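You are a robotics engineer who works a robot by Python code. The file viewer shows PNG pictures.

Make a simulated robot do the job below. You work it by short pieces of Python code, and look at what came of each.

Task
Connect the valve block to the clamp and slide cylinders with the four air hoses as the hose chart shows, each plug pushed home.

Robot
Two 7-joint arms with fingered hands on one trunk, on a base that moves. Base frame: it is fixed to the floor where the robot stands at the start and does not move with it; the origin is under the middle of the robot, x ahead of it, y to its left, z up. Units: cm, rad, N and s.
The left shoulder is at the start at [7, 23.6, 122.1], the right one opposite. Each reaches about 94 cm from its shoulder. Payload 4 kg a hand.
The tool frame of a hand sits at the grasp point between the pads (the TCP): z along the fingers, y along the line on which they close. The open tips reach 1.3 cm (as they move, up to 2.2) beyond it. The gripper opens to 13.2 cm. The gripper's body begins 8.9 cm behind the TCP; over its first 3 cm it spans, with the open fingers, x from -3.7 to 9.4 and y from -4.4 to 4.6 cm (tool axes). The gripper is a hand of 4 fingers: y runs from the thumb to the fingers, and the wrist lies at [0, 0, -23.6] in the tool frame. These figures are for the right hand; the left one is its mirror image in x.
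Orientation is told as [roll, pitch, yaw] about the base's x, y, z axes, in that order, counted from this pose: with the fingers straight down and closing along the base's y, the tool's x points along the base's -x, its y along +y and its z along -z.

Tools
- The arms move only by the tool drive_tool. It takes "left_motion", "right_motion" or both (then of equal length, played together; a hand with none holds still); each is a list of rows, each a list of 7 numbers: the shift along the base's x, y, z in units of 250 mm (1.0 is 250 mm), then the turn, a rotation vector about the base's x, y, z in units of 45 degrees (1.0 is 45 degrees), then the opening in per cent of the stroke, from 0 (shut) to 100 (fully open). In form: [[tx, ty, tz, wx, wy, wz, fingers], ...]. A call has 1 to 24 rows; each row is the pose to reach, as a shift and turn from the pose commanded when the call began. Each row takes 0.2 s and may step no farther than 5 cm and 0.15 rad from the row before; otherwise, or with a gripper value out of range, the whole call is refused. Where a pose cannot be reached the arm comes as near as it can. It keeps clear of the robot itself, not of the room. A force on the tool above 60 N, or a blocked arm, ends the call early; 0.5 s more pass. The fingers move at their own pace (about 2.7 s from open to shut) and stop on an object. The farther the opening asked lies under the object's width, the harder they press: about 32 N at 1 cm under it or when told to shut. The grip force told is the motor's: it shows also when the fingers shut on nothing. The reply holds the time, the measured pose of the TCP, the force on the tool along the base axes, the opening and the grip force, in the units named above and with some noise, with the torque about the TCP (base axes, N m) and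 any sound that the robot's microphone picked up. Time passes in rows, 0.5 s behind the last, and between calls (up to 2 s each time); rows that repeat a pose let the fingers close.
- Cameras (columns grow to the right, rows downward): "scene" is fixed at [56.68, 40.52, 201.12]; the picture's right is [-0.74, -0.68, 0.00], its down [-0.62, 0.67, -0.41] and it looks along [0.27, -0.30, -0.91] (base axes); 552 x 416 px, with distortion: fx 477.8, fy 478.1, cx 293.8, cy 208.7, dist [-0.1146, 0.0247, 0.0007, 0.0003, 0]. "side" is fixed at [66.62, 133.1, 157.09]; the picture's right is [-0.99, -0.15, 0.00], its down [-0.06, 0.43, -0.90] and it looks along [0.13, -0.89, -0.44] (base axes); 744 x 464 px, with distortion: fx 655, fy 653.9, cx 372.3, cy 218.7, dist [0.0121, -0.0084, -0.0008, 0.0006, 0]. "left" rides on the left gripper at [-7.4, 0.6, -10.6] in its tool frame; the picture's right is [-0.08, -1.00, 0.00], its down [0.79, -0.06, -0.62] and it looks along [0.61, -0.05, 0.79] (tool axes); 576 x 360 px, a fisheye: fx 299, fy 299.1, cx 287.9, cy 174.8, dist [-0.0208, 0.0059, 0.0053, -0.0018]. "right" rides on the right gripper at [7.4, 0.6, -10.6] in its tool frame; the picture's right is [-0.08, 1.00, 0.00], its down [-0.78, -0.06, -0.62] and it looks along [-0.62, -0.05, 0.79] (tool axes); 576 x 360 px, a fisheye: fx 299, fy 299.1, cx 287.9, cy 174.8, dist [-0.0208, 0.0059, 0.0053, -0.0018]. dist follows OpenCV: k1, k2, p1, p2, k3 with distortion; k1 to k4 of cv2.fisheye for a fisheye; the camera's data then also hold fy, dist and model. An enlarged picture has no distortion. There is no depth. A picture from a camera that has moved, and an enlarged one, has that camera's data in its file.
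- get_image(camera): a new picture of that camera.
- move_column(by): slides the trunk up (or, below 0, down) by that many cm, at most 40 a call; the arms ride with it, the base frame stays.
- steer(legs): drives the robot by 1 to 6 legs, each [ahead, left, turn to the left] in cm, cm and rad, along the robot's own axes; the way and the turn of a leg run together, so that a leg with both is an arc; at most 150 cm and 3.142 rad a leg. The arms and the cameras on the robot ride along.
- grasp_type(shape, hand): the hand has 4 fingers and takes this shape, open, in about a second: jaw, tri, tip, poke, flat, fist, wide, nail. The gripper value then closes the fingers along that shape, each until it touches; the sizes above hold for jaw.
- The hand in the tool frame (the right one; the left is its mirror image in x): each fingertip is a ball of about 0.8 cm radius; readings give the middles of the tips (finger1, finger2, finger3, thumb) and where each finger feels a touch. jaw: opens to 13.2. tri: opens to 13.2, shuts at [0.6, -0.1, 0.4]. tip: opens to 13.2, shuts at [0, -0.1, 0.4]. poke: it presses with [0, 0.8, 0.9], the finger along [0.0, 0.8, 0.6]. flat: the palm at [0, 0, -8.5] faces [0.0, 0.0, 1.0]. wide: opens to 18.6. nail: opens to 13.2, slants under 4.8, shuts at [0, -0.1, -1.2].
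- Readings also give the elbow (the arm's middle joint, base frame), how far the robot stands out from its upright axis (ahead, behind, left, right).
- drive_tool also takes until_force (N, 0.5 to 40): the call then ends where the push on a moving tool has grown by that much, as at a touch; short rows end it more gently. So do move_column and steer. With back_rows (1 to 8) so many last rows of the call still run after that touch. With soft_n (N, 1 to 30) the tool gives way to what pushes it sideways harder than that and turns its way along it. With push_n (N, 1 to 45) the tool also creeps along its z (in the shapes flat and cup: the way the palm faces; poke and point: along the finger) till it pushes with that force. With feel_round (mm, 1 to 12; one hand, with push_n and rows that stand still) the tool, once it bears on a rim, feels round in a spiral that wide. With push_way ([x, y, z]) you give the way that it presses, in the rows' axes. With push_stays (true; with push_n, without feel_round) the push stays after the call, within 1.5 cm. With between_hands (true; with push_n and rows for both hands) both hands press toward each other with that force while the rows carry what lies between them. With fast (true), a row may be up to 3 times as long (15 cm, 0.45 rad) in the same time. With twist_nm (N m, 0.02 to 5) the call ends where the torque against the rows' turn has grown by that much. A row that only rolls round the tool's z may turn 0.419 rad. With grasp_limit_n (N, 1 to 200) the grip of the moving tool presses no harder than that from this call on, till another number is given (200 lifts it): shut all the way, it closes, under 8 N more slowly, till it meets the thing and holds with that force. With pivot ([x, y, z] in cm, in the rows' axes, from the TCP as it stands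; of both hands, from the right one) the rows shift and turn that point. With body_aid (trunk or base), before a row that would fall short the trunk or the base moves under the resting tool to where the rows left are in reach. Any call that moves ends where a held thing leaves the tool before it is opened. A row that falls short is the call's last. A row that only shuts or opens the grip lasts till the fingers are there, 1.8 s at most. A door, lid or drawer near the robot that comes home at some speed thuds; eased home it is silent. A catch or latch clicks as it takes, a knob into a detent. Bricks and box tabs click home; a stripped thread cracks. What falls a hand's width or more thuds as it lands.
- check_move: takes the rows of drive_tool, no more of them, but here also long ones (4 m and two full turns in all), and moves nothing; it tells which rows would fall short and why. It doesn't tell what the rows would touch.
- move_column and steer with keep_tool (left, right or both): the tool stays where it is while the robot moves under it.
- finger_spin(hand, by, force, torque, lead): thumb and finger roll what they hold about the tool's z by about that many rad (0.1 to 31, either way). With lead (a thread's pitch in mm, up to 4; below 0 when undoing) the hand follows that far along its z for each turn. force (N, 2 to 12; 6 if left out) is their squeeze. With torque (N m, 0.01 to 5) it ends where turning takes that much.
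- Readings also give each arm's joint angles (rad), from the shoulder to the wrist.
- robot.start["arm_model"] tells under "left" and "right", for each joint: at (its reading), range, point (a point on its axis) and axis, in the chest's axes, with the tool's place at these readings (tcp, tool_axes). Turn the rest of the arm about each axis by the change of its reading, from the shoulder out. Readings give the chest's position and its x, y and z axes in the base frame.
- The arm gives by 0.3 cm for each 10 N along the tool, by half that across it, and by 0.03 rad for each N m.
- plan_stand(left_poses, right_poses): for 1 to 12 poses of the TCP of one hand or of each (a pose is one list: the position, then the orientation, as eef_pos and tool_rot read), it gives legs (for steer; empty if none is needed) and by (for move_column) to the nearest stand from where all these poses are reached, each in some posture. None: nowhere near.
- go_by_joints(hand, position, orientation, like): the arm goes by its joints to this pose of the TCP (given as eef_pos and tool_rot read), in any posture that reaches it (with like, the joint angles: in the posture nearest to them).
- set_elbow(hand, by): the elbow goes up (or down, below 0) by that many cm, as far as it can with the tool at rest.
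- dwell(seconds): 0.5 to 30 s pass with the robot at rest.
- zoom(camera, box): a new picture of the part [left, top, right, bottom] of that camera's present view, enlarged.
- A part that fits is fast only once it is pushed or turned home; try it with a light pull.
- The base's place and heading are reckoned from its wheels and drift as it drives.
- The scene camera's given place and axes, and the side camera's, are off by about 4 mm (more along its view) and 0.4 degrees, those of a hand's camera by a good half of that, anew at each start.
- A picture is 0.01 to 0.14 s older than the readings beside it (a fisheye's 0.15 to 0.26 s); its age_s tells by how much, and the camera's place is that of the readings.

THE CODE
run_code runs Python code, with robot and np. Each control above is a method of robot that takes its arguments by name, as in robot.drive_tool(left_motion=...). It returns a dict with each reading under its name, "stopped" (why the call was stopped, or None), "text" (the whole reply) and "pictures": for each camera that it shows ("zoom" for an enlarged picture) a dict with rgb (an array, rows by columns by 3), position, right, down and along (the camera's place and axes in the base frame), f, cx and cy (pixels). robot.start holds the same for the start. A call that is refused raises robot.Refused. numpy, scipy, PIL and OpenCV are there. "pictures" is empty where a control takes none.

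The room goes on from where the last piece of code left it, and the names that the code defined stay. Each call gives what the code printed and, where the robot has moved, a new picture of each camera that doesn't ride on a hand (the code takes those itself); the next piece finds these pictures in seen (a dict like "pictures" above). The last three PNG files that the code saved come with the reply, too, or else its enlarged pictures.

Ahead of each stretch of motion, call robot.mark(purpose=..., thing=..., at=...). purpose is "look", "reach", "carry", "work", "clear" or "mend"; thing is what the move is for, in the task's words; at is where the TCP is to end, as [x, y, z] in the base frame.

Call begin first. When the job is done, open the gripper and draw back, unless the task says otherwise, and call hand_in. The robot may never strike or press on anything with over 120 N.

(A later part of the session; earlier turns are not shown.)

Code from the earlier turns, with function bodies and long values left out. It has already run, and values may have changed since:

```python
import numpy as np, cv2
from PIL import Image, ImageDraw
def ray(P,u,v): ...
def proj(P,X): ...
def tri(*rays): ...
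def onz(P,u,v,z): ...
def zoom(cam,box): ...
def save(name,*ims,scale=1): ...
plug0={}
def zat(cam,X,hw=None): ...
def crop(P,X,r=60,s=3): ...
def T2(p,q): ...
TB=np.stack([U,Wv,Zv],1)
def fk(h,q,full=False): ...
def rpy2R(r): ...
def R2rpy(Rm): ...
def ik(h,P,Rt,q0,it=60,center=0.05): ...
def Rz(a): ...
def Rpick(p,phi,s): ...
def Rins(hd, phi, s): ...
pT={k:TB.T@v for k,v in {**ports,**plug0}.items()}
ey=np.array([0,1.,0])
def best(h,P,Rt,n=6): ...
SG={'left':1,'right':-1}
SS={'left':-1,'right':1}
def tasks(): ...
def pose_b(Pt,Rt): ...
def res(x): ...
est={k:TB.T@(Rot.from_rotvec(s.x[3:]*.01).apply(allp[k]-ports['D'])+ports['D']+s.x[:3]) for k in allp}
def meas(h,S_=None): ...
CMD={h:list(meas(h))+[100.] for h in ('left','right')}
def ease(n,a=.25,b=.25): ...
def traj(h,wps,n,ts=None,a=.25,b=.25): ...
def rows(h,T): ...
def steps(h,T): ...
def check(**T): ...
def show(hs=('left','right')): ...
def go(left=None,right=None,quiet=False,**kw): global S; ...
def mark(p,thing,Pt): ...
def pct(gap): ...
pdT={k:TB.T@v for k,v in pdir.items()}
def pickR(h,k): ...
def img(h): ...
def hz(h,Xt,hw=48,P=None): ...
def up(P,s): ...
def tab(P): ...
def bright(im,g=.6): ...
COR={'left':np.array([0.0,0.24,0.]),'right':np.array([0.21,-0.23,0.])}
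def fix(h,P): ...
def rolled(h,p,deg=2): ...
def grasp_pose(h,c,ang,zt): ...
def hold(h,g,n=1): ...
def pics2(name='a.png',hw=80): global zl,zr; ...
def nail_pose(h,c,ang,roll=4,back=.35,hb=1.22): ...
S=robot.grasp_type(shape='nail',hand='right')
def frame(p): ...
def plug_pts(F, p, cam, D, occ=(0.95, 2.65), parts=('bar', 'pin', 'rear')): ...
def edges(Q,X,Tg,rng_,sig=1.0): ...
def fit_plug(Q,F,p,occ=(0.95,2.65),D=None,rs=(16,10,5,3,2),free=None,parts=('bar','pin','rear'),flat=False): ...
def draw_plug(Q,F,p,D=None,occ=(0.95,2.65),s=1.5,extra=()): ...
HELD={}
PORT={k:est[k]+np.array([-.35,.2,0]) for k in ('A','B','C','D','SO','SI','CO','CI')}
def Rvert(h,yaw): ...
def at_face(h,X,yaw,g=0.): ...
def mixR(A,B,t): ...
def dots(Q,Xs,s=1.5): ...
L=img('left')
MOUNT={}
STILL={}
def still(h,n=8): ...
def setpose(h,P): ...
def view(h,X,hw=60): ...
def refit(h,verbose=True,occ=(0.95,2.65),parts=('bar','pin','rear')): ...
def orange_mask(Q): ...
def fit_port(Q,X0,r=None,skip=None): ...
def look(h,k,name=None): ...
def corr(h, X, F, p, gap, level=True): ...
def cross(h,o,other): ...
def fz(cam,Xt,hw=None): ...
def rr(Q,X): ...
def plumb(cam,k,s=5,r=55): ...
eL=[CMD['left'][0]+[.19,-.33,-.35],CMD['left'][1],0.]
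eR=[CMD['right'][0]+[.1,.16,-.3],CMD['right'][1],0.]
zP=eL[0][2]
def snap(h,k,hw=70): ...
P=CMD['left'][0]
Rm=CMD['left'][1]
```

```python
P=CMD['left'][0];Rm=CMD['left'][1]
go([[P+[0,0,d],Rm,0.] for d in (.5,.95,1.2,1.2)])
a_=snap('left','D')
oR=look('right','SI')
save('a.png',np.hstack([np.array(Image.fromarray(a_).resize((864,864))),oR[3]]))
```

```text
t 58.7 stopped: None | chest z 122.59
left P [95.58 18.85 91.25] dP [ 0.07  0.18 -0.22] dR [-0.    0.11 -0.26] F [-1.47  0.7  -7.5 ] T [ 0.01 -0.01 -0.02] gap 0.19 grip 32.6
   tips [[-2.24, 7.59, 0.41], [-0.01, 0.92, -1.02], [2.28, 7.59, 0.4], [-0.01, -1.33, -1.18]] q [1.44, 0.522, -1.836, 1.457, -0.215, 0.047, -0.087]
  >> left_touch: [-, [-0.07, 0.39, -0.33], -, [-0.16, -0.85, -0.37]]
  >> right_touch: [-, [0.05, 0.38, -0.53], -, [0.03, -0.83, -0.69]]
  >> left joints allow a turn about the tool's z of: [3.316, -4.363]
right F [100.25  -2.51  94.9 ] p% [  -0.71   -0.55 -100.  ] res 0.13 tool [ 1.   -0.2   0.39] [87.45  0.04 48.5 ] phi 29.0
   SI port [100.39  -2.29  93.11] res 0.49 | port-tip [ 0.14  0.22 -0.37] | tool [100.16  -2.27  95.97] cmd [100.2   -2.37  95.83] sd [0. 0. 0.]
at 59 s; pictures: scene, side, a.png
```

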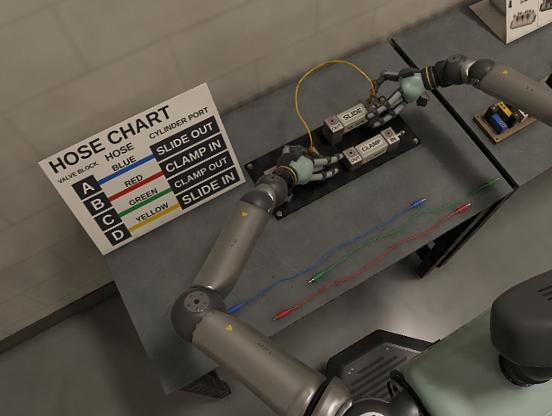

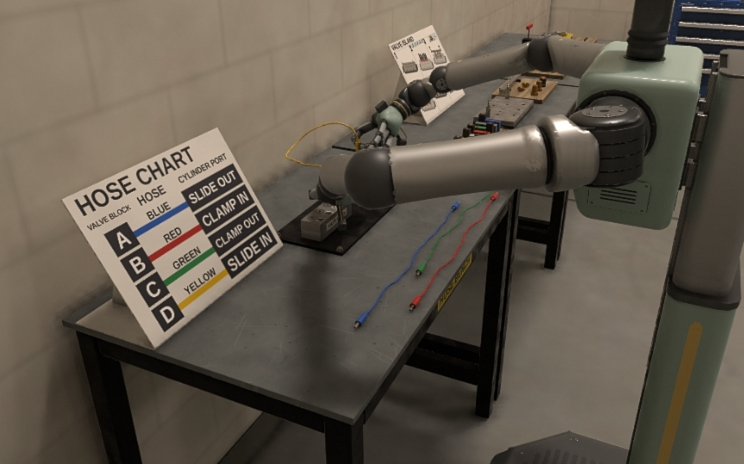

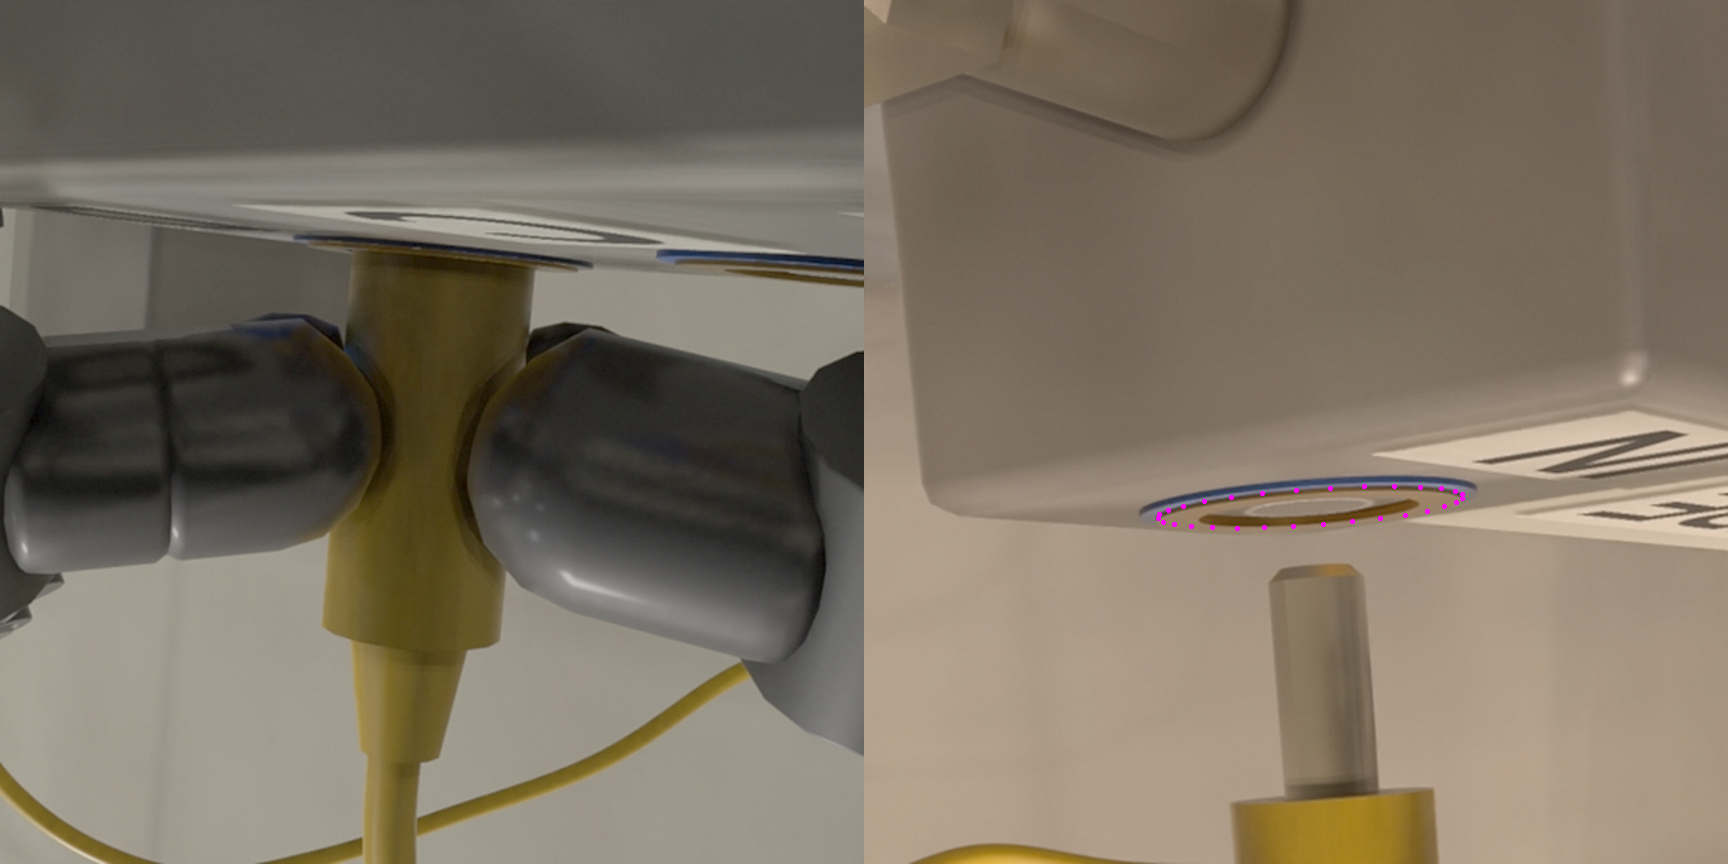

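```python
i1,Q1=plumb('scene','SI',7,60);save('a.png',i1)
```

```text
at 59 s; pictures: a.png
```

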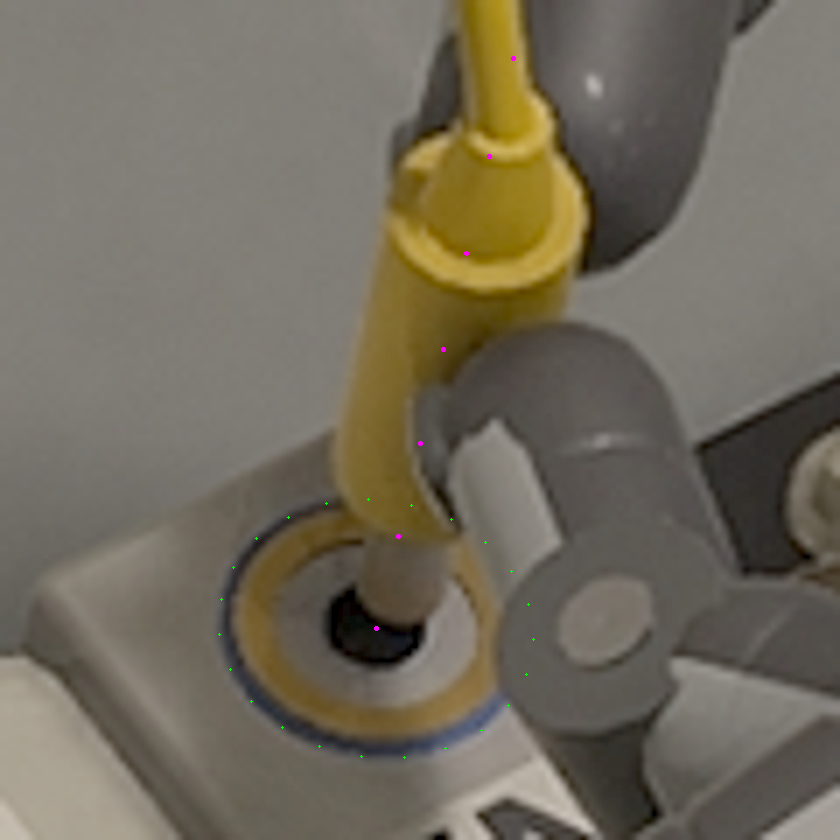

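```python
P=CMD['right'][0]+[.08,.06,0];Rm=CMD['right'][1]
TR=[[P-[0,0,d],Rm,0.] for d in (.1,.3,.5,.7,.85,1.0,1.0)]
Pl=CMD['left'][0]-[0,0,.2];Rl=CMD['left'][1];back=-Rl[:,2]
TL=[[Pl,Rl,pct(2.6)]]*4+[[Pl+back*d,Rl,pct(2.6)] for d in (.8,2.2,3.5)]
mark('work','yellow plug into SLIDE IN',P-[0,0,1.9])
go(TL,TR)
save('a.png',np.hstack([snap('left','D'),snap('right','SI')]),scale=1.5)
```

```text
t 60.6 stopped: None | chest z 122.59
left P [94.   21.29 93.29] dP [-0.01  0.04  0.19] dR [ 0.    0.   -0.06] F [-0.08  0.6  -0.3 ] T [-0.    0.01 -0.02] gap 2.59 grip 0.2
   tips [[-2.32, 9.71, -0.62], [-0.02, 2.16, -1.17], [2.34, 10.26, -1.25], [-0.05, -2.26, -1.22]] q [1.47, 0.616, -1.827, 1.567, -0.239, 0.033, -0.084]
right P [100.25  -2.41  95.06] dP [-0.03 -0.1   0.23] dR [-0.09 -0.3  -0.21] F [-0.86 -0.26  3.4 ] T [ 0.    0.   -0.01] gap 0.57 grip 15.1
   tips [[2.32, 7.76, 0.46], [-0.03, 1.01, -1.13], [-2.39, 7.73, 0.47], [-0.03, -1.5, -1.16]] q [1.52, 0.878, -1.904, 1.141, -0.222, 0.709, -0.302]
  >> right_touch: [-, [0.07, 0.32, -0.49], -, [0.05, -0.81, -0.6]]
  >> left joints allow a turn about the tool's z of: [3.316, -4.189]
  >> right joints allow a turn about the tool's z of: [4.363, -3.142]
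at 61 s; pictures: scene, side, a.png
```

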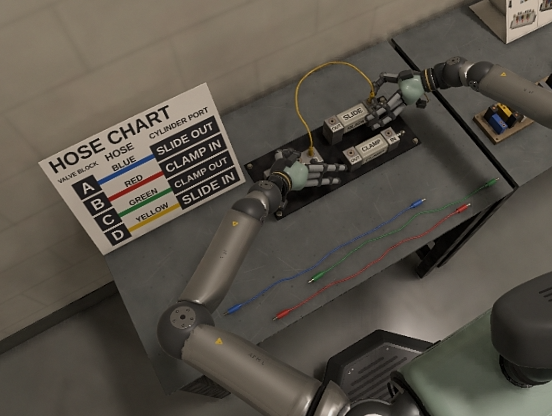

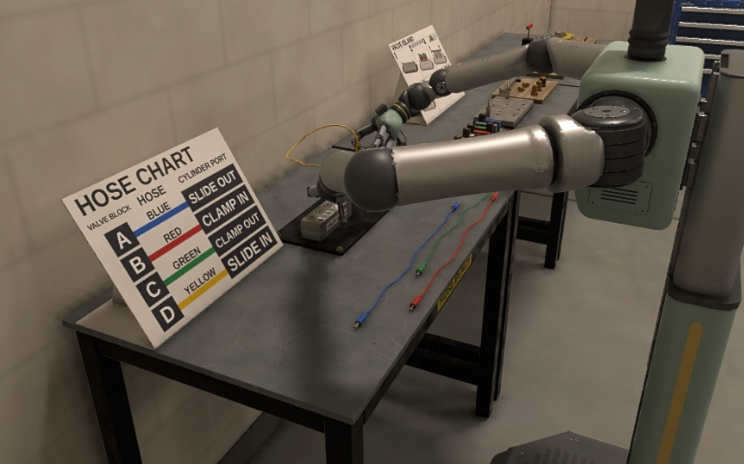

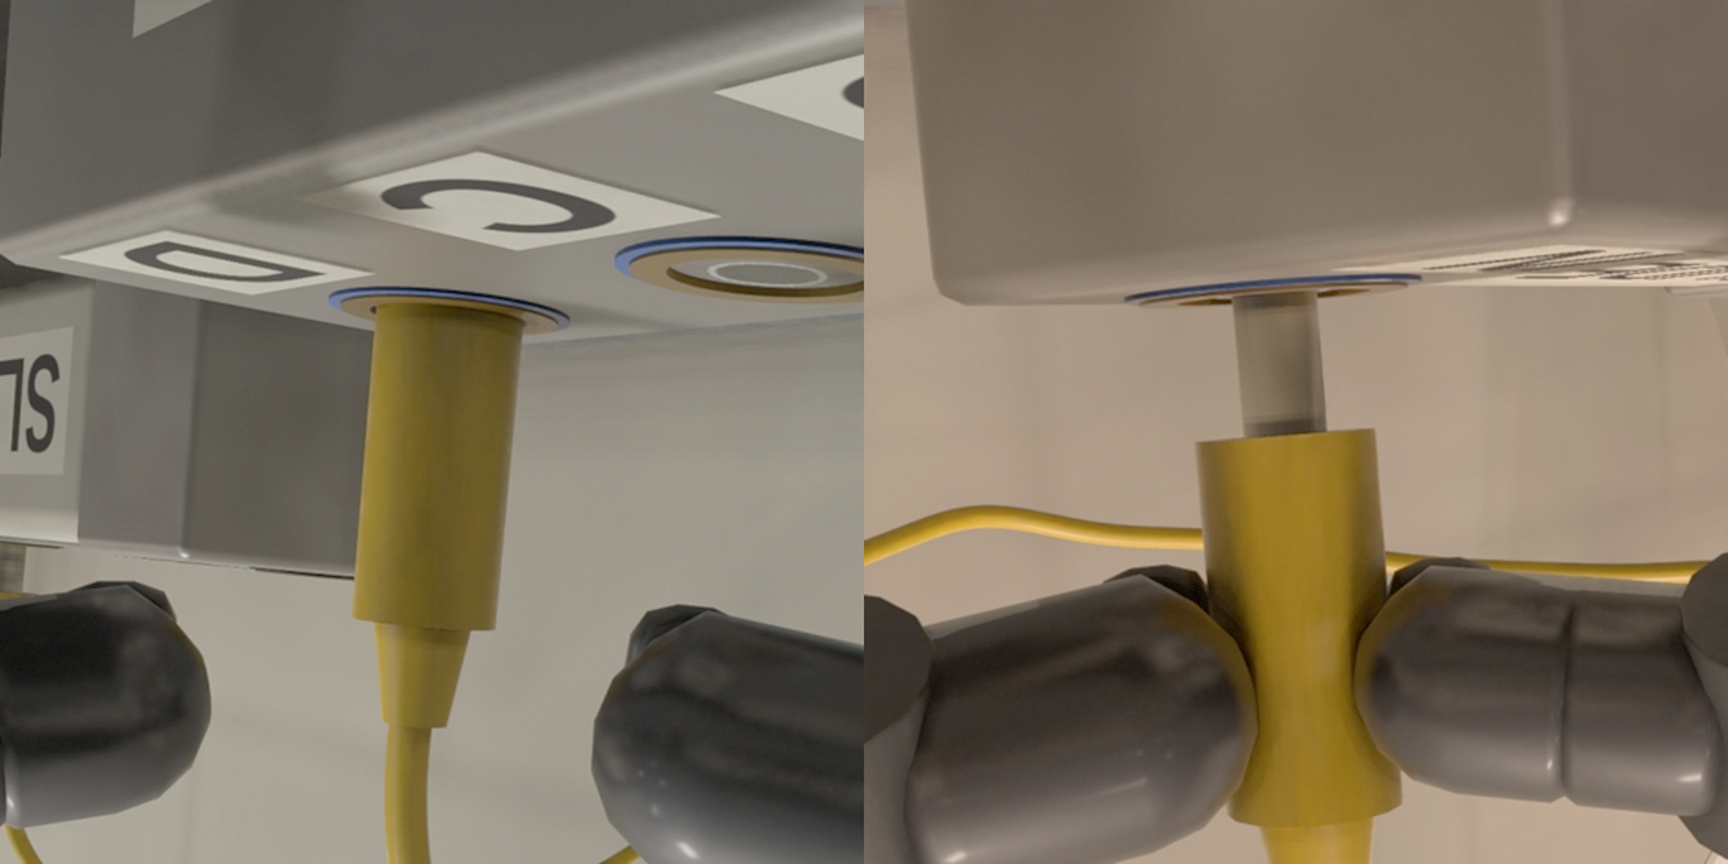

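```python
P=CMD['right'][0];Rm=CMD['right'][1]
go(right=[[P,Rm,0.]]+[[P-[0,0,d],Rm,0.] for d in np.arange(.2,1.81,.2)],until_force=14,grasp_limit_n=200)
save('a.png',snap('right','SI'),scale=1.5)
```

```text
t 62.8 stopped: None | chest z 122.61
right P [100.31  -2.35  94.08] dP [ 0.04 -0.04  1.05] dR [ 0.05 -0.86 -0.16] F [-2.59 -1.11 15.1 ] T [-0.02  0.03 -0.03] gap 0.34 grip 32.1
   tips [[2.31, 7.77, 0.41], [-0.03, 1.01, -1.13], [-2.24, 7.82, 0.37], [0.0, -1.39, -1.22]] q [1.489, 0.862, -1.897, 1.115, -0.197, 0.714, -0.311]
  >> right_touch: [-, [0.03, 0.42, -0.41], -, [0.09, -0.74, -0.37]]
  >> right joints allow a turn about the tool's z of: [4.538, -3.142]
  >> heard: snap
at 63 s; pictures: scene, side, a.png
```

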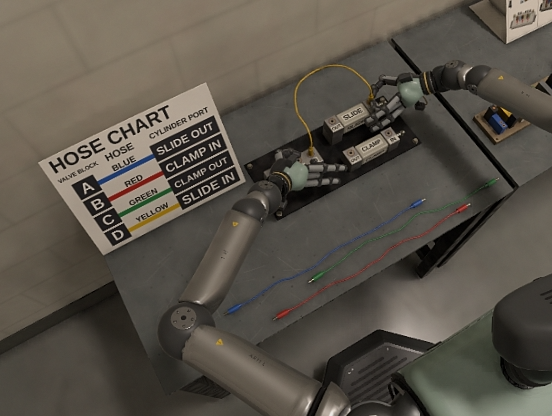

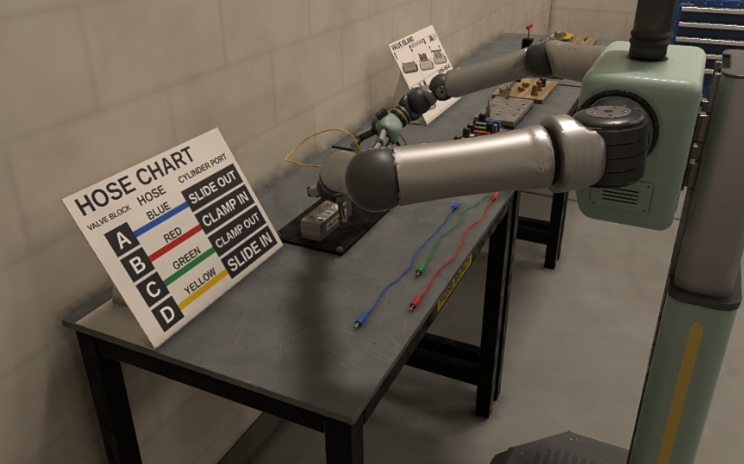

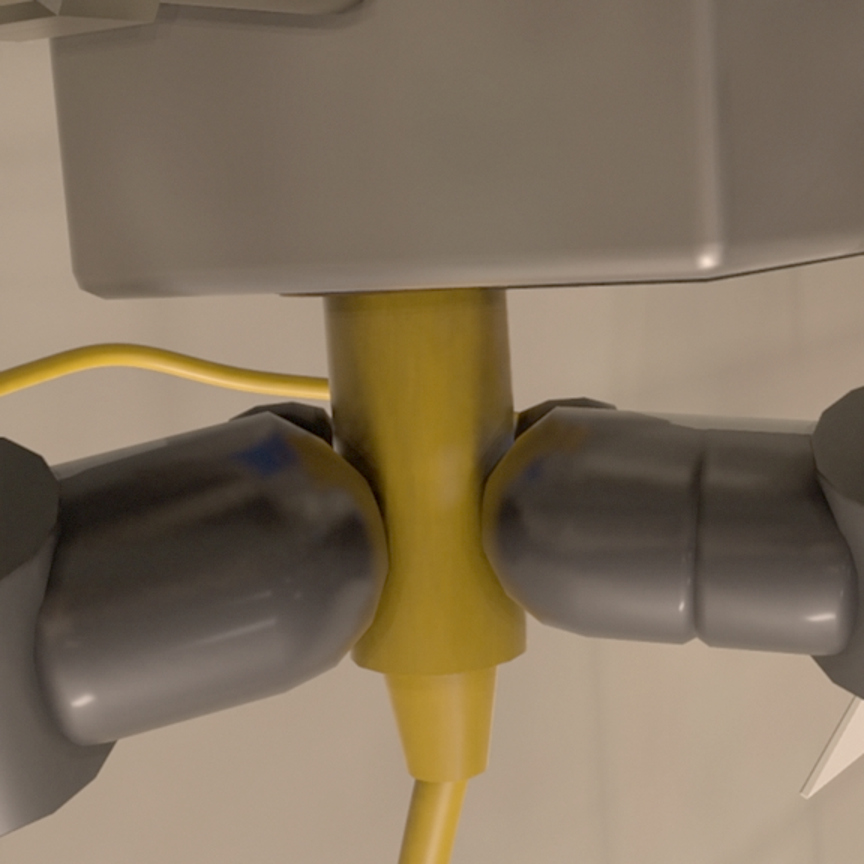

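```python
def tool_cam(h,P):
    Q={k:P[k] for k in P};Q['right'],Q['down'],Q['along']=MOUNT[h][1].T;Q['position']=MOUNT[h][0]+MOUNT[h][1]@COR[h];return Q
Qt=tool_cam('left',L)
def onx(u,v,x):
    o,d=ray(Qt,u/1.5,v/1.5);return o+d*(x-o[0])/d[0]
for n,u,v,x in (('fDIP',316,230,-.95),('fPIP',208,293,-1.0),('tIP',567,245,-1.1),('tMCP',675,315,-1.15),('sDIP',150,150,-3.2),('sPIP',122,217,-3.3),('sMCP',195,455,-2.3),('tbase',625,500,0)): print(n,onx(u,v,x))
```

```text
fDIP [-0.95  2.92 -1.84]
fPIP [-1.    4.81 -4.44]
tIP [-1.1  -3.35 -1.99]
tMCP [-1.15 -5.46 -4.49]
sDIP [-3.2   7.12 -1.97]
sPIP [-3.3   5.85 -5.08]
sMCP [-2.3   3.07 -8.7 ]
tbase [ 0.   -3.51 -8.21]
at 63 s; pictures: none, as the robot has not moved
```

```python
def seg(a,b,r,n=8): return [(np.array(a,float)*(1-t)+np.array(b,float)*t,r) for t in np.linspace(0,1,n)]
def hand_spheres(opened=False):  # right hand, camera on +x
    o=.75 if opened else 0;out={}
    out['finger']=seg([0,1+o,-1.1],[0,2.95+o,-1.85],.9)+seg([0,2.95+o,-1.85],[0,4.8+o*.6,-4.45],1.05)+seg([0,4.8+o*.6,-4.45],[0,3.1,-8.7],1.05)
    out['thumb']=seg([0,-1.45-o,-1.15],[0,-3.35-o,-2],1.1)+seg([0,-3.35-o,-2],[0,-5.45-o*.6,-4.5],1.2)+seg([0,-5.45-o*.6,-4.5],[0,-3.5,-8.5],1.2)
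    sp=[]
    for x in (2.3,-2.3):
        t,d,p=([10.2,-1.2],[8.8,-3.2],[6.8,-5.8]) if opened else ([7.7,.4],[7.1,-2],[5.85,-5.1])
        sp+=seg([x]+t,[x]+d,.85)+seg([x]+d,[x]+p,1)+seg([x]+p,[x,3.1,-8.7],1.05)
    out['spare']=sp
    out['palm']=[(np.array([x,y,z]),1.3) for x in np.linspace(-2.6,2.6,5) for y in np.linspace(-3.2,3.3,6) for z in np.linspace(-10,-14,4)]+seg([0,0,-15],[0,0,-23.6],4.)
    out['cam']=seg([4,.55,-11.2],[7.5,.55,-11.2],.7)+[(np.array([8.1,y,-11.4]),1.35) for y in (.1,1.0)]
    return out
BOX={'valve':([92.4,17,85],[97.4,32.8,90.4]),'slide':([97,-4.4,85],[102.2,11.7,93.05]),'clamp':([87.3,-4.4,85],[92.4,11.7,90.4]),'plate':([85.4,-11.6,80],[104.3,35.5,85.8]),'rodS':([99,-8.5,90],[101.3,-4,92]),'rodC':([89.3,-8.5,87.3],[91.5,-4,89.5])}
for k in PORT: PORT[k]=est[k]*[1,1,0]+[-.2,.05,93.05 if k[0]=='S' else 90.42]
def clear(h,k,yaw,present,phi=30,opened=False):
    sg=SG[h];Rm=Rins(Rz(sg*yaw)@(-sg*ey),phi,SS[h]);Ft=np.array([SS[h]*1.0,-.2,.42]);P=PORT[k]-Rm@Ft
    res=[];soft=[]
    for part,sp in hand_spheres(opened).items():
        Xs=np.array([s[0] for s in sp])*[SS[h],1,1]@Rm.T+P;r=np.array([s[1] for s in sp])
        for b,(lo,hi) in BOX.items():
            if part in('finger','thumb') and (b=='valve' if k in 'ABCD' else b[0].upper()==k[0]): continue
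            d=np.linalg.norm(np.maximum(np.maximum(lo-Xs,Xs-hi),0),axis=1)-r;res.append((d.min(),part,b))
        d=((100-(Xs[:,0]-(Xs[:,2]-85)*.57))*.87);d=np.hypot(np.maximum(d,0),np.maximum(36.7-Xs[:,1],0))-r;res.append((d.min(),part,'chart'))
        for q in present:
            for top,rad,L_ in ((2.75,.65,res),(3.6,.35,res),(8,.2,soft)):
                d=np.hypot(np.maximum(np.linalg.norm(Xs[:,:2]-PORT[q][:2],axis=1)-rad,0),np.maximum(Xs[:,2]-PORT[q][2]-top,0))-r;L_.append((d.min(),part,q))
    a=min(res);b=min(soft) if soft else (9,'','');return f"{a[0]:.1f} {a[1]}-{a[2]} (hose {b[0]:.1f} {b[1]}-{b[2]})"
cases=[('X A','left','A',['D']),('X SO','right','SO',['D','SI']),('X C','left','C',['A','D']),('X CO','right','CO',['SO','SI','D']),('X B','left','B',['A','C','D']),('CI','right','CI',['SO','SI','CO']),
('Y C','left','C',['D']),('Y B','left','B',['C','D']),('Y A','left','A',['B','C','D']),('Y SO','right','SO',['SI','CO','CI','D'])]
for n,h,k,pr in cases:
    print(n)
    for yaw in (-10,0,10,20,30,40,50,60,70): print('   ',yaw,clear(h,k,yaw,pr),'| open',clear(h,k,yaw,pr,opened=True))
```

```text
X A
    -10 2.7 spare-plate (hose 10.7 thumb-D) | open 3.0 palm-chart (hose 10.6 thumb-D)
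    0 2.7 spare-plate (hose 10.9 thumb-D) | open 2.9 thumb-chart (hose 11.0 thumb-D)
    10 2.7 spare-plate (hose 10.2 spare-D) | open 2.9 thumb-chart (hose 10.8 finger-D)
    20 2.7 spare-plate (hose 8.8 spare-D) | open 3.4 thumb-chart (hose 10.5 finger-D)
    30 2.7 spare-plate (hose 7.4 spare-D) | open 3.5 spare-plate (hose 9.7 spare-D)
    40 2.4 spare-valve (hose 6.0 spare-D) | open 3.5 spare-plate (hose 8.0 spare-D)
    50 1.5 spare-valve (hose 4.7 spare-D) | open 3.5 spare-plate (hose 6.2 spare-D)
    60 0.4 spare-valve (hose 3.4 spare-D) | open 2.8 spare-valve (hose 4.4 spare-D)
    70 -0.8 spare-valve (hose 2.5 spare-D) | open 1.4 spare-valve (hose 2.6 spare-D)
X SO
    -10 -1.4 cam-slide (hose -2.0 palm-SI) | open -1.4 cam-slide (hose -2.0 palm-SI)
    0 -1.4 cam-slide (hose -3.3 palm-SI) | open -1.4 cam-slide (hose -3.3 palm-SI)
    10 -1.4 cam-slide (hose -1.7 palm-SI) | open -1.4 cam-slide (hose -1.7 palm-SI)
    20 -0.1 palm-SI (hose -0.4 palm-SI) | open -0.1 palm-SI (hose -0.4 palm-SI)
    30 1.1 cam-clamp (hose 1.6 palm-SI) | open 1.1 cam-clamp (hose 1.6 palm-SI)
    40 1.1 cam-clamp (hose 2.2 spare-D) | open 1.1 cam-clamp (hose 3.1 spare-D)
    50 1.1 cam-clamp (hose 1.6 spare-D) | open 1.1 cam-clamp (hose 1.3 spare-D)
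    60 1.0 spare-valve (hose 1.8 spare-D) | open 1.1 cam-clamp (hose -0.5 spare-D)
    70 0.7 spare-valve (hose 1.7 spare-D) | open -0.6 spare-D (hose -0.1 spare-D)
X C
    -10 0.7 palm-A (hose -0.9 palm-A) | open 0.7 palm-A (hose -0.9 palm-A)
    0 0.6 palm-A (hose -0.9 palm-A) | open 0.6 palm-A (hose -0.9 palm-A)
    10 0.7 palm-A (hose -0.9 palm-A) | open 0.7 palm-A (hose -0.9 palm-A)
    20 0.4 thumb-A (hose -0.9 palm-A) | open 0.5 thumb-A (hose -0.9 palm-A)
    30 -0.2 thumb-A (hose -1.1 thumb-A) | open -0.1 thumb-A (hose -1.2 thumb-A)
    40 -0.5 thumb-A (hose -0.7 thumb-A) | open -0.6 thumb-A (hose -0.9 thumb-A)
    50 -0.6 thumb-A (hose -0.4 thumb-A) | open -0.8 thumb-A (hose -0.7 thumb-A)
    60 -0.4 thumb-A (hose -0.2 thumb-A) | open -0.8 thumb-A (hose -0.6 thumb-A)
    70 0.3 spare-valve (hose 0.7 thumb-A) | open 0.0 thumb-A (hose 0.4 thumb-A)
X CO
    -10 -1.4 cam-clamp (hose 2.9 palm-SI) | open -1.4 cam-clamp (hose 2.9 palm-SI)
    0 -1.4 cam-clamp (hose 4.4 thumb-SO) | open -1.4 cam-clamp (hose 4.1 thumb-SO)
    10 -1.4 cam-clamp (hose 5.5 thumb-SO) | open -1.4 cam-clamp (hose 5.0 thumb-SO)
    20 0.2 cam-clamp (hose 6.3 thumb-SO) | open 0.2 cam-clamp (hose 5.7 thumb-SO)
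    30 2.3 cam-clamp (hose 6.9 thumb-SO) | open 2.0 thumb-slide (hose 6.4 thumb-SO)
    40 2.6 palm-clamp (hose 7.5 thumb-SO) | open 2.6 palm-clamp (hose 7.2 thumb-SO)
    50 2.7 spare-plate (hose 8.1 spare-D) | open 3.1 palm-clamp (hose 7.9 thumb-SO)
    60 2.7 spare-plate (hose 6.7 spare-D) | open 3.7 spare-plate (hose 8.4 thumb-SO)
    70 2.7 spare-plate (hose 5.3 spare-D) | open 3.5 spare-plate (hose 7.2 spare-D)
X B
    -10 1.3 finger-A (hose 1.7 finger-A) | open 1.6 finger-A (hose 2.0 finger-A)
    0 1.3 thumb-A (hose 1.7 thumb-A) | open 1.7 thumb-A (hose 2.1 palm-A)
    10 1.0 thumb-A (hose 1.5 thumb-A) | open 1.3 thumb-A (hose 1.7 thumb-A)
    20 0.6 thumb-A (hose 1.1 thumb-A) | open 0.9 thumb-A (hose 1.4 thumb-A)
    30 0.2 thumb-A (hose 0.6 thumb-A) | open 0.4 thumb-A (hose 0.9 thumb-A)
    40 -0.5 thumb-A (hose -0.0 thumb-A) | open -0.1 thumb-A (hose 0.4 thumb-A)
    50 -1.1 thumb-A (hose -0.6 thumb-A) | open -0.7 thumb-A (hose -0.2 thumb-A)
    60 -1.2 thumb-A (hose -1.2 thumb-A) | open -1.1 thumb-A (hose -0.9 thumb-A)
    70 -1.2 thumb-A (hose -0.9 thumb-A) | open -1.2 thumb-A (hose -1.1 thumb-A)
CI
    -10 0.1 thumb-slide (hose 3.3 thumb-SI) | open -0.4 thumb-slide (hose 2.9 thumb-SI)
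    0 1.0 thumb-slide (hose 4.4 thumb-SI) | open 0.5 thumb-slide (hose 4.0 thumb-SI)
    10 1.5 thumb-rodC (hose 5.4 thumb-SI) | open 1.4 thumb-slide (hose 5.0 thumb-SI)
    20 1.5 thumb-rodC (hose 6.2 thumb-SI) | open 1.6 thumb-rodC (hose 5.7 thumb-SI)
    30 1.5 thumb-rodC (hose 6.8 thumb-SI) | open 1.5 thumb-rodC (hose 6.4 thumb-SI)
    40 1.5 thumb-rodC (hose 6.7 spare-CO) | open 1.5 thumb-rodC (hose 7.1 thumb-SI)
    50 1.3 spare-clamp (hose 5.4 spare-CO) | open 1.5 thumb-rodC (hose 6.7 spare-CO)
    60 0.2 spare-clamp (hose 4.2 spare-CO) | open 1.5 thumb-rodC (hose 4.8 spare-CO)
    70 -0.8 spare-clamp (hose 3.4 spare-CO) | open 1.2 spare-clamp (hose 3.1 spare-CO)
Y C
    -10 1.2 spare-valve (hose 3.3 thumb-D) | open 1.7 spare-valve (hose 3.4 thumb-D)
    0 1.8 spare-valve (hose 3.5 thumb-D) | open 2.2 spare-valve (hose 3.7 thumb-D)
    10 2.0 cam-valve (hose 3.5 finger-D) | open 2.0 cam-valve (hose 3.6 finger-D)
    20 2.0 cam-valve (hose 3.3 finger-D) | open 2.0 cam-valve (hose 3.3 finger-D)
    30 2.5 palm-valve (hose 3.0 finger-D) | open 2.5 finger-D (hose 3.0 finger-D)
    40 2.3 spare-valve (hose 2.8 finger-D) | open 2.2 finger-D (hose 2.6 finger-D)
    50 1.4 spare-valve (hose 2.5 finger-D) | open 1.8 finger-D (hose 2.3 finger-D)
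    60 0.5 spare-valve (hose 2.1 finger-D) | open 1.4 finger-D (hose 1.9 finger-D)
    70 0.3 spare-valve (hose 1.6 finger-D) | open 1.0 finger-D (hose 1.4 finger-D)
Y B
    -10 1.4 spare-valve (hose 3.4 thumb-C) | open 2.2 spare-valve (hose 3.5 thumb-C)
    0 1.9 spare-valve (hose 3.6 thumb-C) | open 2.5 spare-valve (hose 3.8 thumb-C)
    10 2.6 spare-valve (hose 3.6 finger-C) | open 2.9 spare-valve (hose 3.7 finger-C)
    20 2.7 spare-plate (hose 3.4 finger-C) | open 3.0 finger-C (hose 3.4 finger-C)
    30 2.7 spare-plate (hose 3.1 finger-C) | open 2.6 finger-C (hose 3.1 finger-C)
    40 2.4 spare-valve (hose 2.9 finger-C) | open 2.3 finger-C (hose 2.7 finger-C)
    50 1.5 spare-valve (hose 2.6 finger-C) | open 1.9 finger-C (hose 2.4 finger-C)
    60 0.4 spare-valve (hose 1.6 spare-D) | open 1.5 finger-C (hose 2.0 finger-C)
    70 -0.8 spare-valve (hose 0.3 spare-D) | open 1.1 finger-C (hose 1.5 finger-C)
Y A
    -10 2.7 spare-plate (hose 3.2 thumb-B) | open 2.9 thumb-B (hose 3.4 thumb-B)
    0 2.7 spare-plate (hose 3.4 thumb-B) | open 2.9 thumb-chart (hose 3.7 thumb-B)
    10 2.7 spare-plate (hose 3.3 finger-B) | open 2.9 thumb-chart (hose 3.5 finger-B)
    20 2.7 spare-plate (hose 3.1 finger-B) | open 2.7 finger-B (hose 3.2 finger-B)
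    30 2.5 finger-B (hose 2.9 finger-B) | open 2.4 finger-B (hose 2.9 finger-B)
    40 2.2 finger-B (hose 2.7 finger-B) | open 2.1 finger-B (hose 2.5 finger-B)
    50 1.5 spare-valve (hose 2.4 finger-B) | open 1.7 finger-B (hose 2.2 finger-B)
    60 0.4 spare-valve (hose 1.5 spare-C) | open 1.3 finger-B (hose 1.8 finger-B)
    70 -0.8 spare-valve (hose 0.2 spare-C) | open 0.9 finger-B (hose 1.3 finger-B)
Y SO
    -10 -1.4 cam-slide (hose -2.0 palm-SI) | open -1.4 cam-slide (hose -2.0 palm-SI)
    0 -1.4 cam-slide (hose -3.3 palm-SI) | open -1.4 cam-slide (hose -3.3 palm-SI)
    10 -1.4 cam-slide (hose -1.7 palm-SI) | open -1.4 cam-slide (hose -1.7 palm-SI)
    20 -0.1 palm-SI (hose -0.4 palm-SI) | open -0.9 spare-CO (hose -0.8 spare-CO)
    30 -0.0 cam-CI (hose 0.4 cam-CI) | open -0.9 spare-CO (hose -1.0 spare-CO)
    40 -0.0 cam-CI (hose 0.1 palm-CI) | open -0.2 spare-CO (hose -0.8 spare-CO)
    50 0.5 spare-CO (hose 0.2 spare-CO) | open 0.4 spare-CO (hose -0.5 spare-CO)
    60 0.9 spare-CO (hose -0.2 spare-CO) | open 0.9 spare-CO (hose -0.5 spare-CO)
    70 0.7 spare-valve (hose -1.3 palm-CO) | open -0.6 spare-D (hose -1.3 palm-CO)
at 63 s; pictures: none, as the robot has not moved
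```

```python
def release(h,load,n=None):
    P=CMD[h][0];Rm=CMD[h][1];b=-Rm[:,2];P1=P+[0,0,load]
    return [[P+[0,0,load*.6],Rm,0.],[P1,Rm,0.]]+[[P1,Rm,pct(2.6)]]*2+[[P1+b*d,Rm,pct(2.6)] for d in (1.,2.6)]
PL={k:pT[k]*[1,1,0]+[-.35,.2,85.65] for k in plug0}
PANG={k:np.degrees(np.arctan2(pdT[k][1],pdT[k][0])) for k in plug0}
PHI=38
mark('clear','yellow plug in SLIDE IN',CMD['right'][0]+[0,0,1]-2.6*CMD['right'][1][:,2])
go(right=release('right',1.0),grasp_limit_n=6)
def to_pick(h,k,n=20,hov=4.5,zmid=103):
    g=nail_pose(h,PL[k],PANG[k],hb=1.15);c=CMD[h];e=g[0]+[0,0,hov]
    w1=c[0]-3*c[1][:,2]+[-1,0,2.5];mid=(w1+e)/2;mid[2]=zmid
    return traj(h,[(w1,mixR(c[1],g[1],.04),pct(2.6)),(mid,mixR(c[1],g[1],.55),pct(2.6)),(e,g[1],pct(2.5))],n,ts=[.12,.55,1],a=.15),g
TL,gl=to_pick('left','B1');TR,gr=to_pick('right','B2')
check(left=TL+[[gl[0],gl[1],19]],right=TR+[[gr[0],gr[1],19]])
```

```text
t 65.9 stopped: None | chest z 122.75
right P [99.2  -4.33 95.45] dP [ 0.05 -0.06  0.15] dR [-0.03 -0.2  -0.13] F [ 0.7   0.11 -0.5 ] T [-0.03  0.01 -0.03] gap 2.61 grip 0.0
   tips [[2.3, 10.15, -1.25], [0.0, 2.05, -1.14], [-2.27, 10.21, -1.22], [-0.03, -2.25, -1.26]] q [1.531, 0.925, -1.906, 1.168, -0.239, 0.726, -0.323]
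  >> right joints allow a turn about the tool's z of: [4.363, -3.142]
left steps (np.float64(4.5), 0.131)
right steps (np.float64(4.5), 0.133)
every row is in reach
left fingertips at the last pose, as now bent (base frame): [[74.8, 37.6, 87.9], [81.3, 33.4, 86.3], [73.0, 34.0, 85.5], [85.5, 32.0, 86.0]]
right fingertips at the last pose, as now bent (base frame): [[57.6, -18.2, 88.3], [65.7, -18.9, 86.2], [58.5, -14.7, 85.4], [69.9, -20.1, 86.1]]
at 66 s; pictures: scene, side
```

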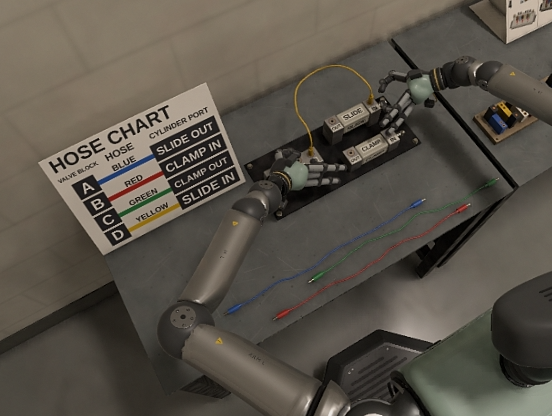

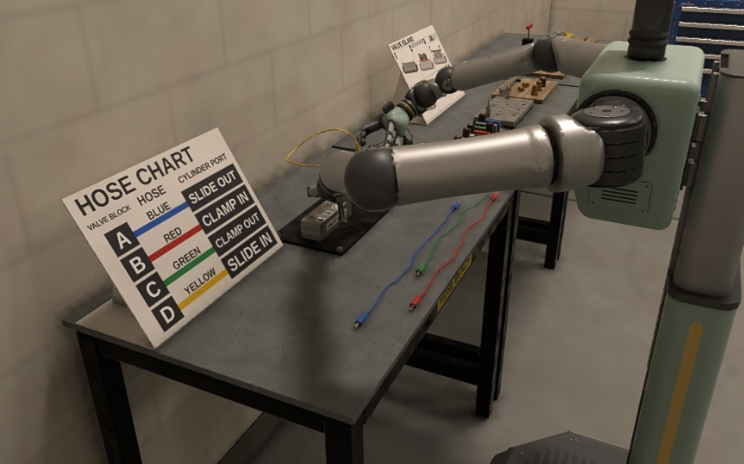

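```python
mark('reach','blue hose plugs',gl[0])
go(TL,TR)
def find_plug(h,k):
    s=still(h,1);p=np.array([np.cos(np.radians(PANG[k])),np.sin(np.radians(PANG[k])),0]);F0=PL[k]+p*1.375
    Q=view(h,PL[k],70);F,p,_,e=fit_plug(Q,F0,p,occ=None,flat=85.62,rs=(22,14,8,4,2))
    c=F-p*1.375;ang=np.degrees(np.arctan2(p[1],p[0]))
    print(h,k,'centre',c,'was',PL[k],'ang',round(ang,1),'res',round(e,2),'| tool cam',s['P'],'read',meas(h)[0],'cmd',CMD[h][0])
    return c,ang,draw_plug(Q,F,p,occ=None)
fl=find_plug('left','B1');fr=find_plug('right','B2');save('a.png',np.hstack([fl[2],fr[2]]))
```

```text
t 71.1 stopped: None | chest z 122.66
left P [70.01 56.39 89.65] dP [ 0.12 -0.03  0.  ] dR [-0.11  0.35 -0.11] F [-0.32 -0.31 -0.4 ] T [ 0.    0.03 -0.02] gap 2.59 grip 0.1
   tips [[-2.32, 9.71, -0.62], [0.01, 2.14, -1.03], [2.34, 10.26, -1.25], [-0.05, -2.26, -1.22]] q [2.023, 0.291, -2.484, 1.984, -1.384, 0.141, -0.143]
right P [70.29  0.66 89.78] dP [-0.04  0.03  0.13] dR [ 0.03 -0.2   0.21] F [ 0.71 -0.62  0.6 ] T [-0.02  0.    0.01] gap 2.61 grip 0.1
   tips [[2.3, 10.15, -1.25], [0.0, 2.05, -1.14], [-2.27, 10.21, -1.22], [-0.03, -2.25, -1.26]] q [2.016, 0.016, -2.424, 1.876, -1.337, 0.328, -0.021]
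  >> left joints allow a turn about the tool's z of: [2.793, -3.142]
  >> right joints allow a turn about the tool's z of: [2.967, -2.967]
left B1 centre [70.27 55.94 85.62] was [70.08 56.02 85.65] ang 90.5 res 0.45 | tool cam [70.02 56.52 89.68] read [70.01 56.39 89.65] cmd [69.9  56.42 89.65]
right B2 centre [70.52  0.83 85.62] was [70.53  1.03 85.65] ang -89.4 res 0.6 | tool cam [70.23  0.51 89.71] read [70.29  0.66 89.78] cmd [70.34  0.63 89.65]
at 71 s; pictures: scene, side, a.png
```

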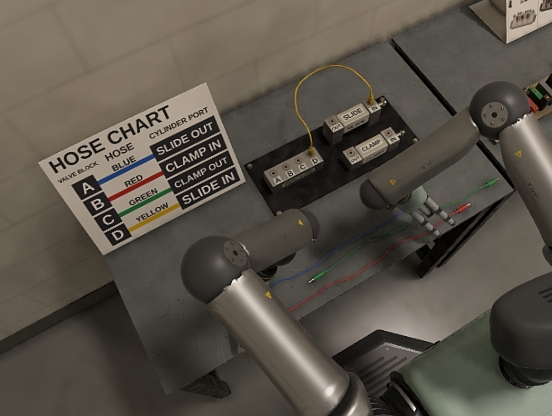

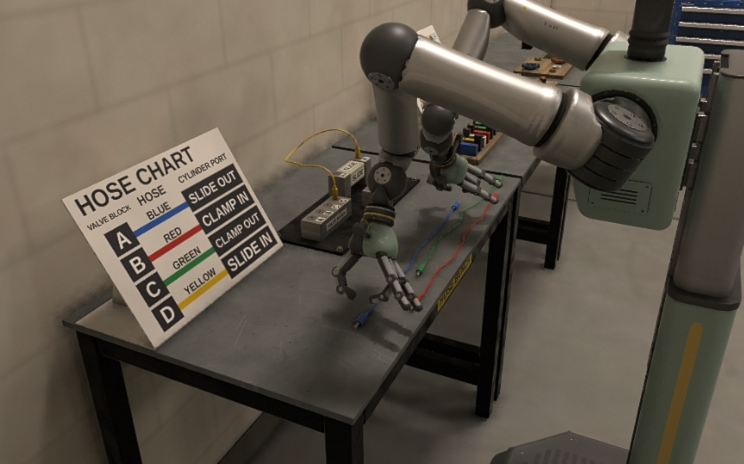

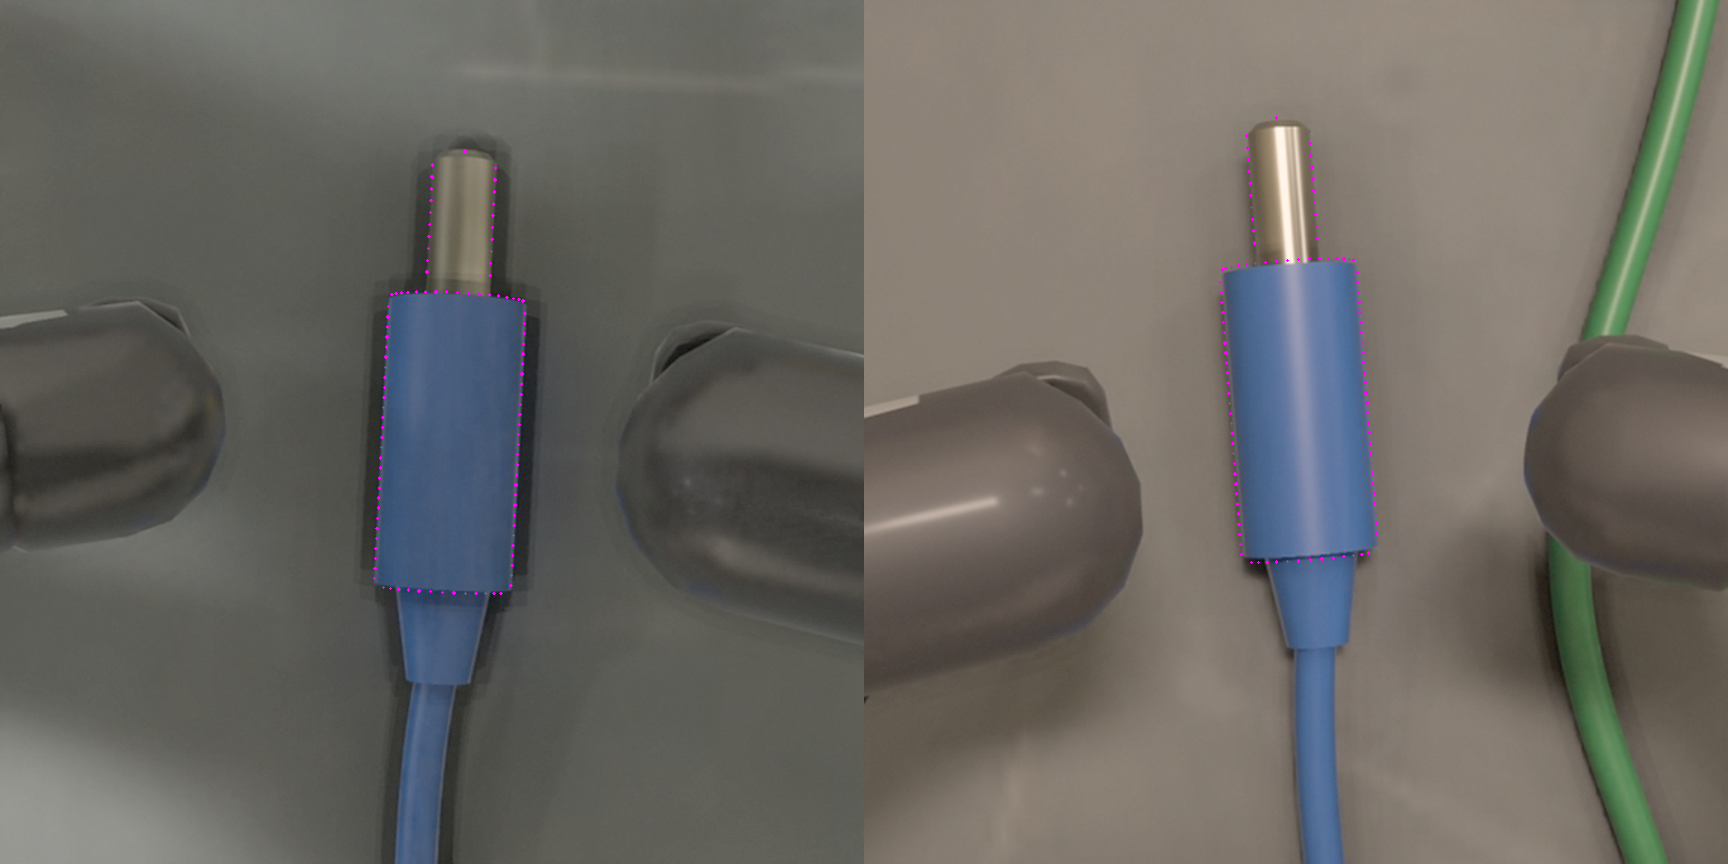

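```python
def descend(h,f,op=2.3,du=0.,zt=84.93):
    g=nail_pose(h,f[0],f[1],hb=1.15,back=.4);P=g[0]+[du,0,0]+(CMD[h][0]-STILL[h]['P'])*[.7,.7,0];P[2]=zt
    T=traj(h,[(P+[0,0,1.3],g[1],pct(op))],3,b=.05)+[[P+[0,0,dz],g[1],pct(op)] for dz in (.6,.2,0,0)]
    return T
TL=descend('left',fl);TR=descend('right',fr,2.1,.15)
mark('reach','blue hose plugs',TL[-1][0])
go(TL,TR)
pics2('a.png')
ok=all(0.5<(TB.T@S[h+'_ft_force'])[2]<10 and meas(h)[0][2]<85.4 for h in ('left','right'))
print(ok)
def shut_lift():
    go(hold('left',0,2),hold('right',0,2),grasp_limit_n=6)
    mark('carry',THING,CMD['left'][0]+[0,0,2.4])
    go(*[[[CMD[h][0]+[0,0,dz],CMD[h][1],0.] for dz in (.5,1.2,2.0,2.4)] for h in ('left','right')],grasp_limit_n=15)
    o=[]
    for h in ('left','right'):
        ph=np.radians(PHI-1);HELD[h]=(np.array([SS[h]*1.12,-.2,.55]),np.array([SS[h]*np.cos(ph),-.02,np.sin(ph)]))
        still(h,1);refit(h,False);o.append(draw_plug(*refit(h)))
    save('b.png',np.hstack(o))
THING='blue hose'
if ok: shut_lift()
```

```text
t 73.0 stopped: None | chest z 122.82
left P [69.96 56.27 85.23] dP [-0.03  0.05  0.3 ] dR [-0.23  0.4  -0.22] F [0.63 2.71 7.  ] T [-0.07  0.02  0.01] gap 2.26 grip 0.0
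   tips [[-2.26, 10.25, -1.2], [0.0, 1.92, -1.11], [2.25, 10.3, -1.24], [0.02, -2.12, -1.32]] q [1.913, 0.253, -2.52, 1.904, -1.332, 0.089, -0.124]
right P [70.76  0.53 85.25] dP [ 0.2  -0.03  0.32] dR [-0.11  0.2   0.25] F [ 2.87 -0.48  4.7 ] T [0.07 0.04 0.02] gap 2.14 grip 0.0
   tips [[2.27, 10.22, -1.03], [-0.02, 1.91, -1.08], [-2.31, 10.4, -1.34], [0.03, -2.01, -1.36]] q [1.911, -0.024, -2.485, 1.803, -1.286, 0.267, -0.023]
  >> left_touch: [-, -, [2.59, 9.9, -0.76], [0.57, -2.29, -0.31]]
  >> right_touch: [-, -, [-2.72, 10.22, -0.94], [-0.56, -2.2, -0.43]]
  >> left joints allow a turn about the tool's z of: [2.793, -3.142]
  >> right joints allow a turn about the tool's z of: [2.967, -2.967]
True
t 74.7 stopped: None | chest z 122.79
left P [69.75 56.14 85.1 ] dP [-0.25 -0.08  0.17] dR [-0.45  1.46 -0.11] F [-5.14 -0.64  6.5 ] T [-0.15  0.59  0.01] gap 0.71 grip 5.9
   tips [[-2.32, 9.02, -0.2], [0.02, 0.97, -1.16], [2.33, 9.89, -0.9], [0.02, -1.46, -1.3]] q [1.911, 0.253, -2.519, 1.899, -1.332, 0.106, -0.14]
right P [70.37  0.68 85.09] dP [-0.19  0.12  0.16] dR [0.14 0.71 0.15] F [-0.65  0.74  5.1 ] T [ 0.1   0.35 -0.03] gap 0.74 grip 6.2
   tips [[2.31, 8.86, -0.09], [-0.05, 1.02, -1.1], [-2.34, 10.32, -1.31], [0.05, -1.49, -1.28]] q [1.909, -0.024, -2.485, 1.798, -1.286, 0.274, -0.03]
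  >> left_mean force: [-1.43, 0.47, 6.14]
  >> left_touch: [-, [-0.05, 0.38, -0.91], [2.64, 9.59, -0.7], [0.13, -0.76, -1.05]]
  >> right_mean force: [0.47, -0.12, 4.88]
  >> right_touch: [-, [0.0, 0.41, -0.93], [-2.73, 10.17, -0.87], [-0.33, -0.95, -0.93]]
  >> left joints allow a turn about the tool's z of: [2.793, -3.142]
  >> right joints allow a turn about the tool's z of: [2.967, -2.967]
t 76.0 stopped: None | chest z 122.77
left P [70.01 56.29 87.51] dP [0.02 0.08 0.18] dR [-0.29  0.26 -0.1 ] F [-0.1  -0.35  0.1 ] T [-0.01  0.03  0.  ] gap 0.6 grip 6.4
   tips [[-2.36, 7.7, 0.31], [0.01, 0.98, -0.98], [2.27, 8.6, -0.03], [0.01, -1.51, -1.13]] q [1.965, 0.269, -2.501, 1.944, -1.356, 0.115, -0.124]
right P [70.59  0.59 87.37] dP [0.03 0.03 0.04] dR [-0.05  0.15  0.23] F [ 0.47 -0.17 -0.2 ] T [-0.02  0.02  0.  ] gap 0.56 grip 6.8
   tips [[2.33, 7.98, 0.31], [0.05, 0.97, -1.05], [-2.37, 8.37, 0.13], [0.05, -1.49, -1.28]] q [1.963, -0.007, -2.457, 1.843, -1.309, 0.291, -0.024]
  >> left_touch: [-, [0.02, 0.36, -0.69], -, [0.09, -0.86, -0.76]]
  >> right_touch: [-, [-0.05, 0.36, -0.71], -, [-0.06, -0.76, -0.78]]
  >> left joints allow a turn about the tool's z of: [2.793, -3.142]
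  >> right joints allow a turn about the tool's z of: [2.967, -2.967]
left F [70.29 57.52 87.61] p% [ 1.22 99.99  0.56] res 0.12 tool [-1.15 -0.29  0.45] [-79.5   -1.68  60.64] phi 37.3
right F [70.6  -0.56 87.55] p% [  3.24 -99.94   1.48] res 0.11 tool [ 0.81 -0.18  0.44] [79.63 -1.46 60.47] phi 37.2
at 76 s; pictures: scene, side, a.png, b.png
```

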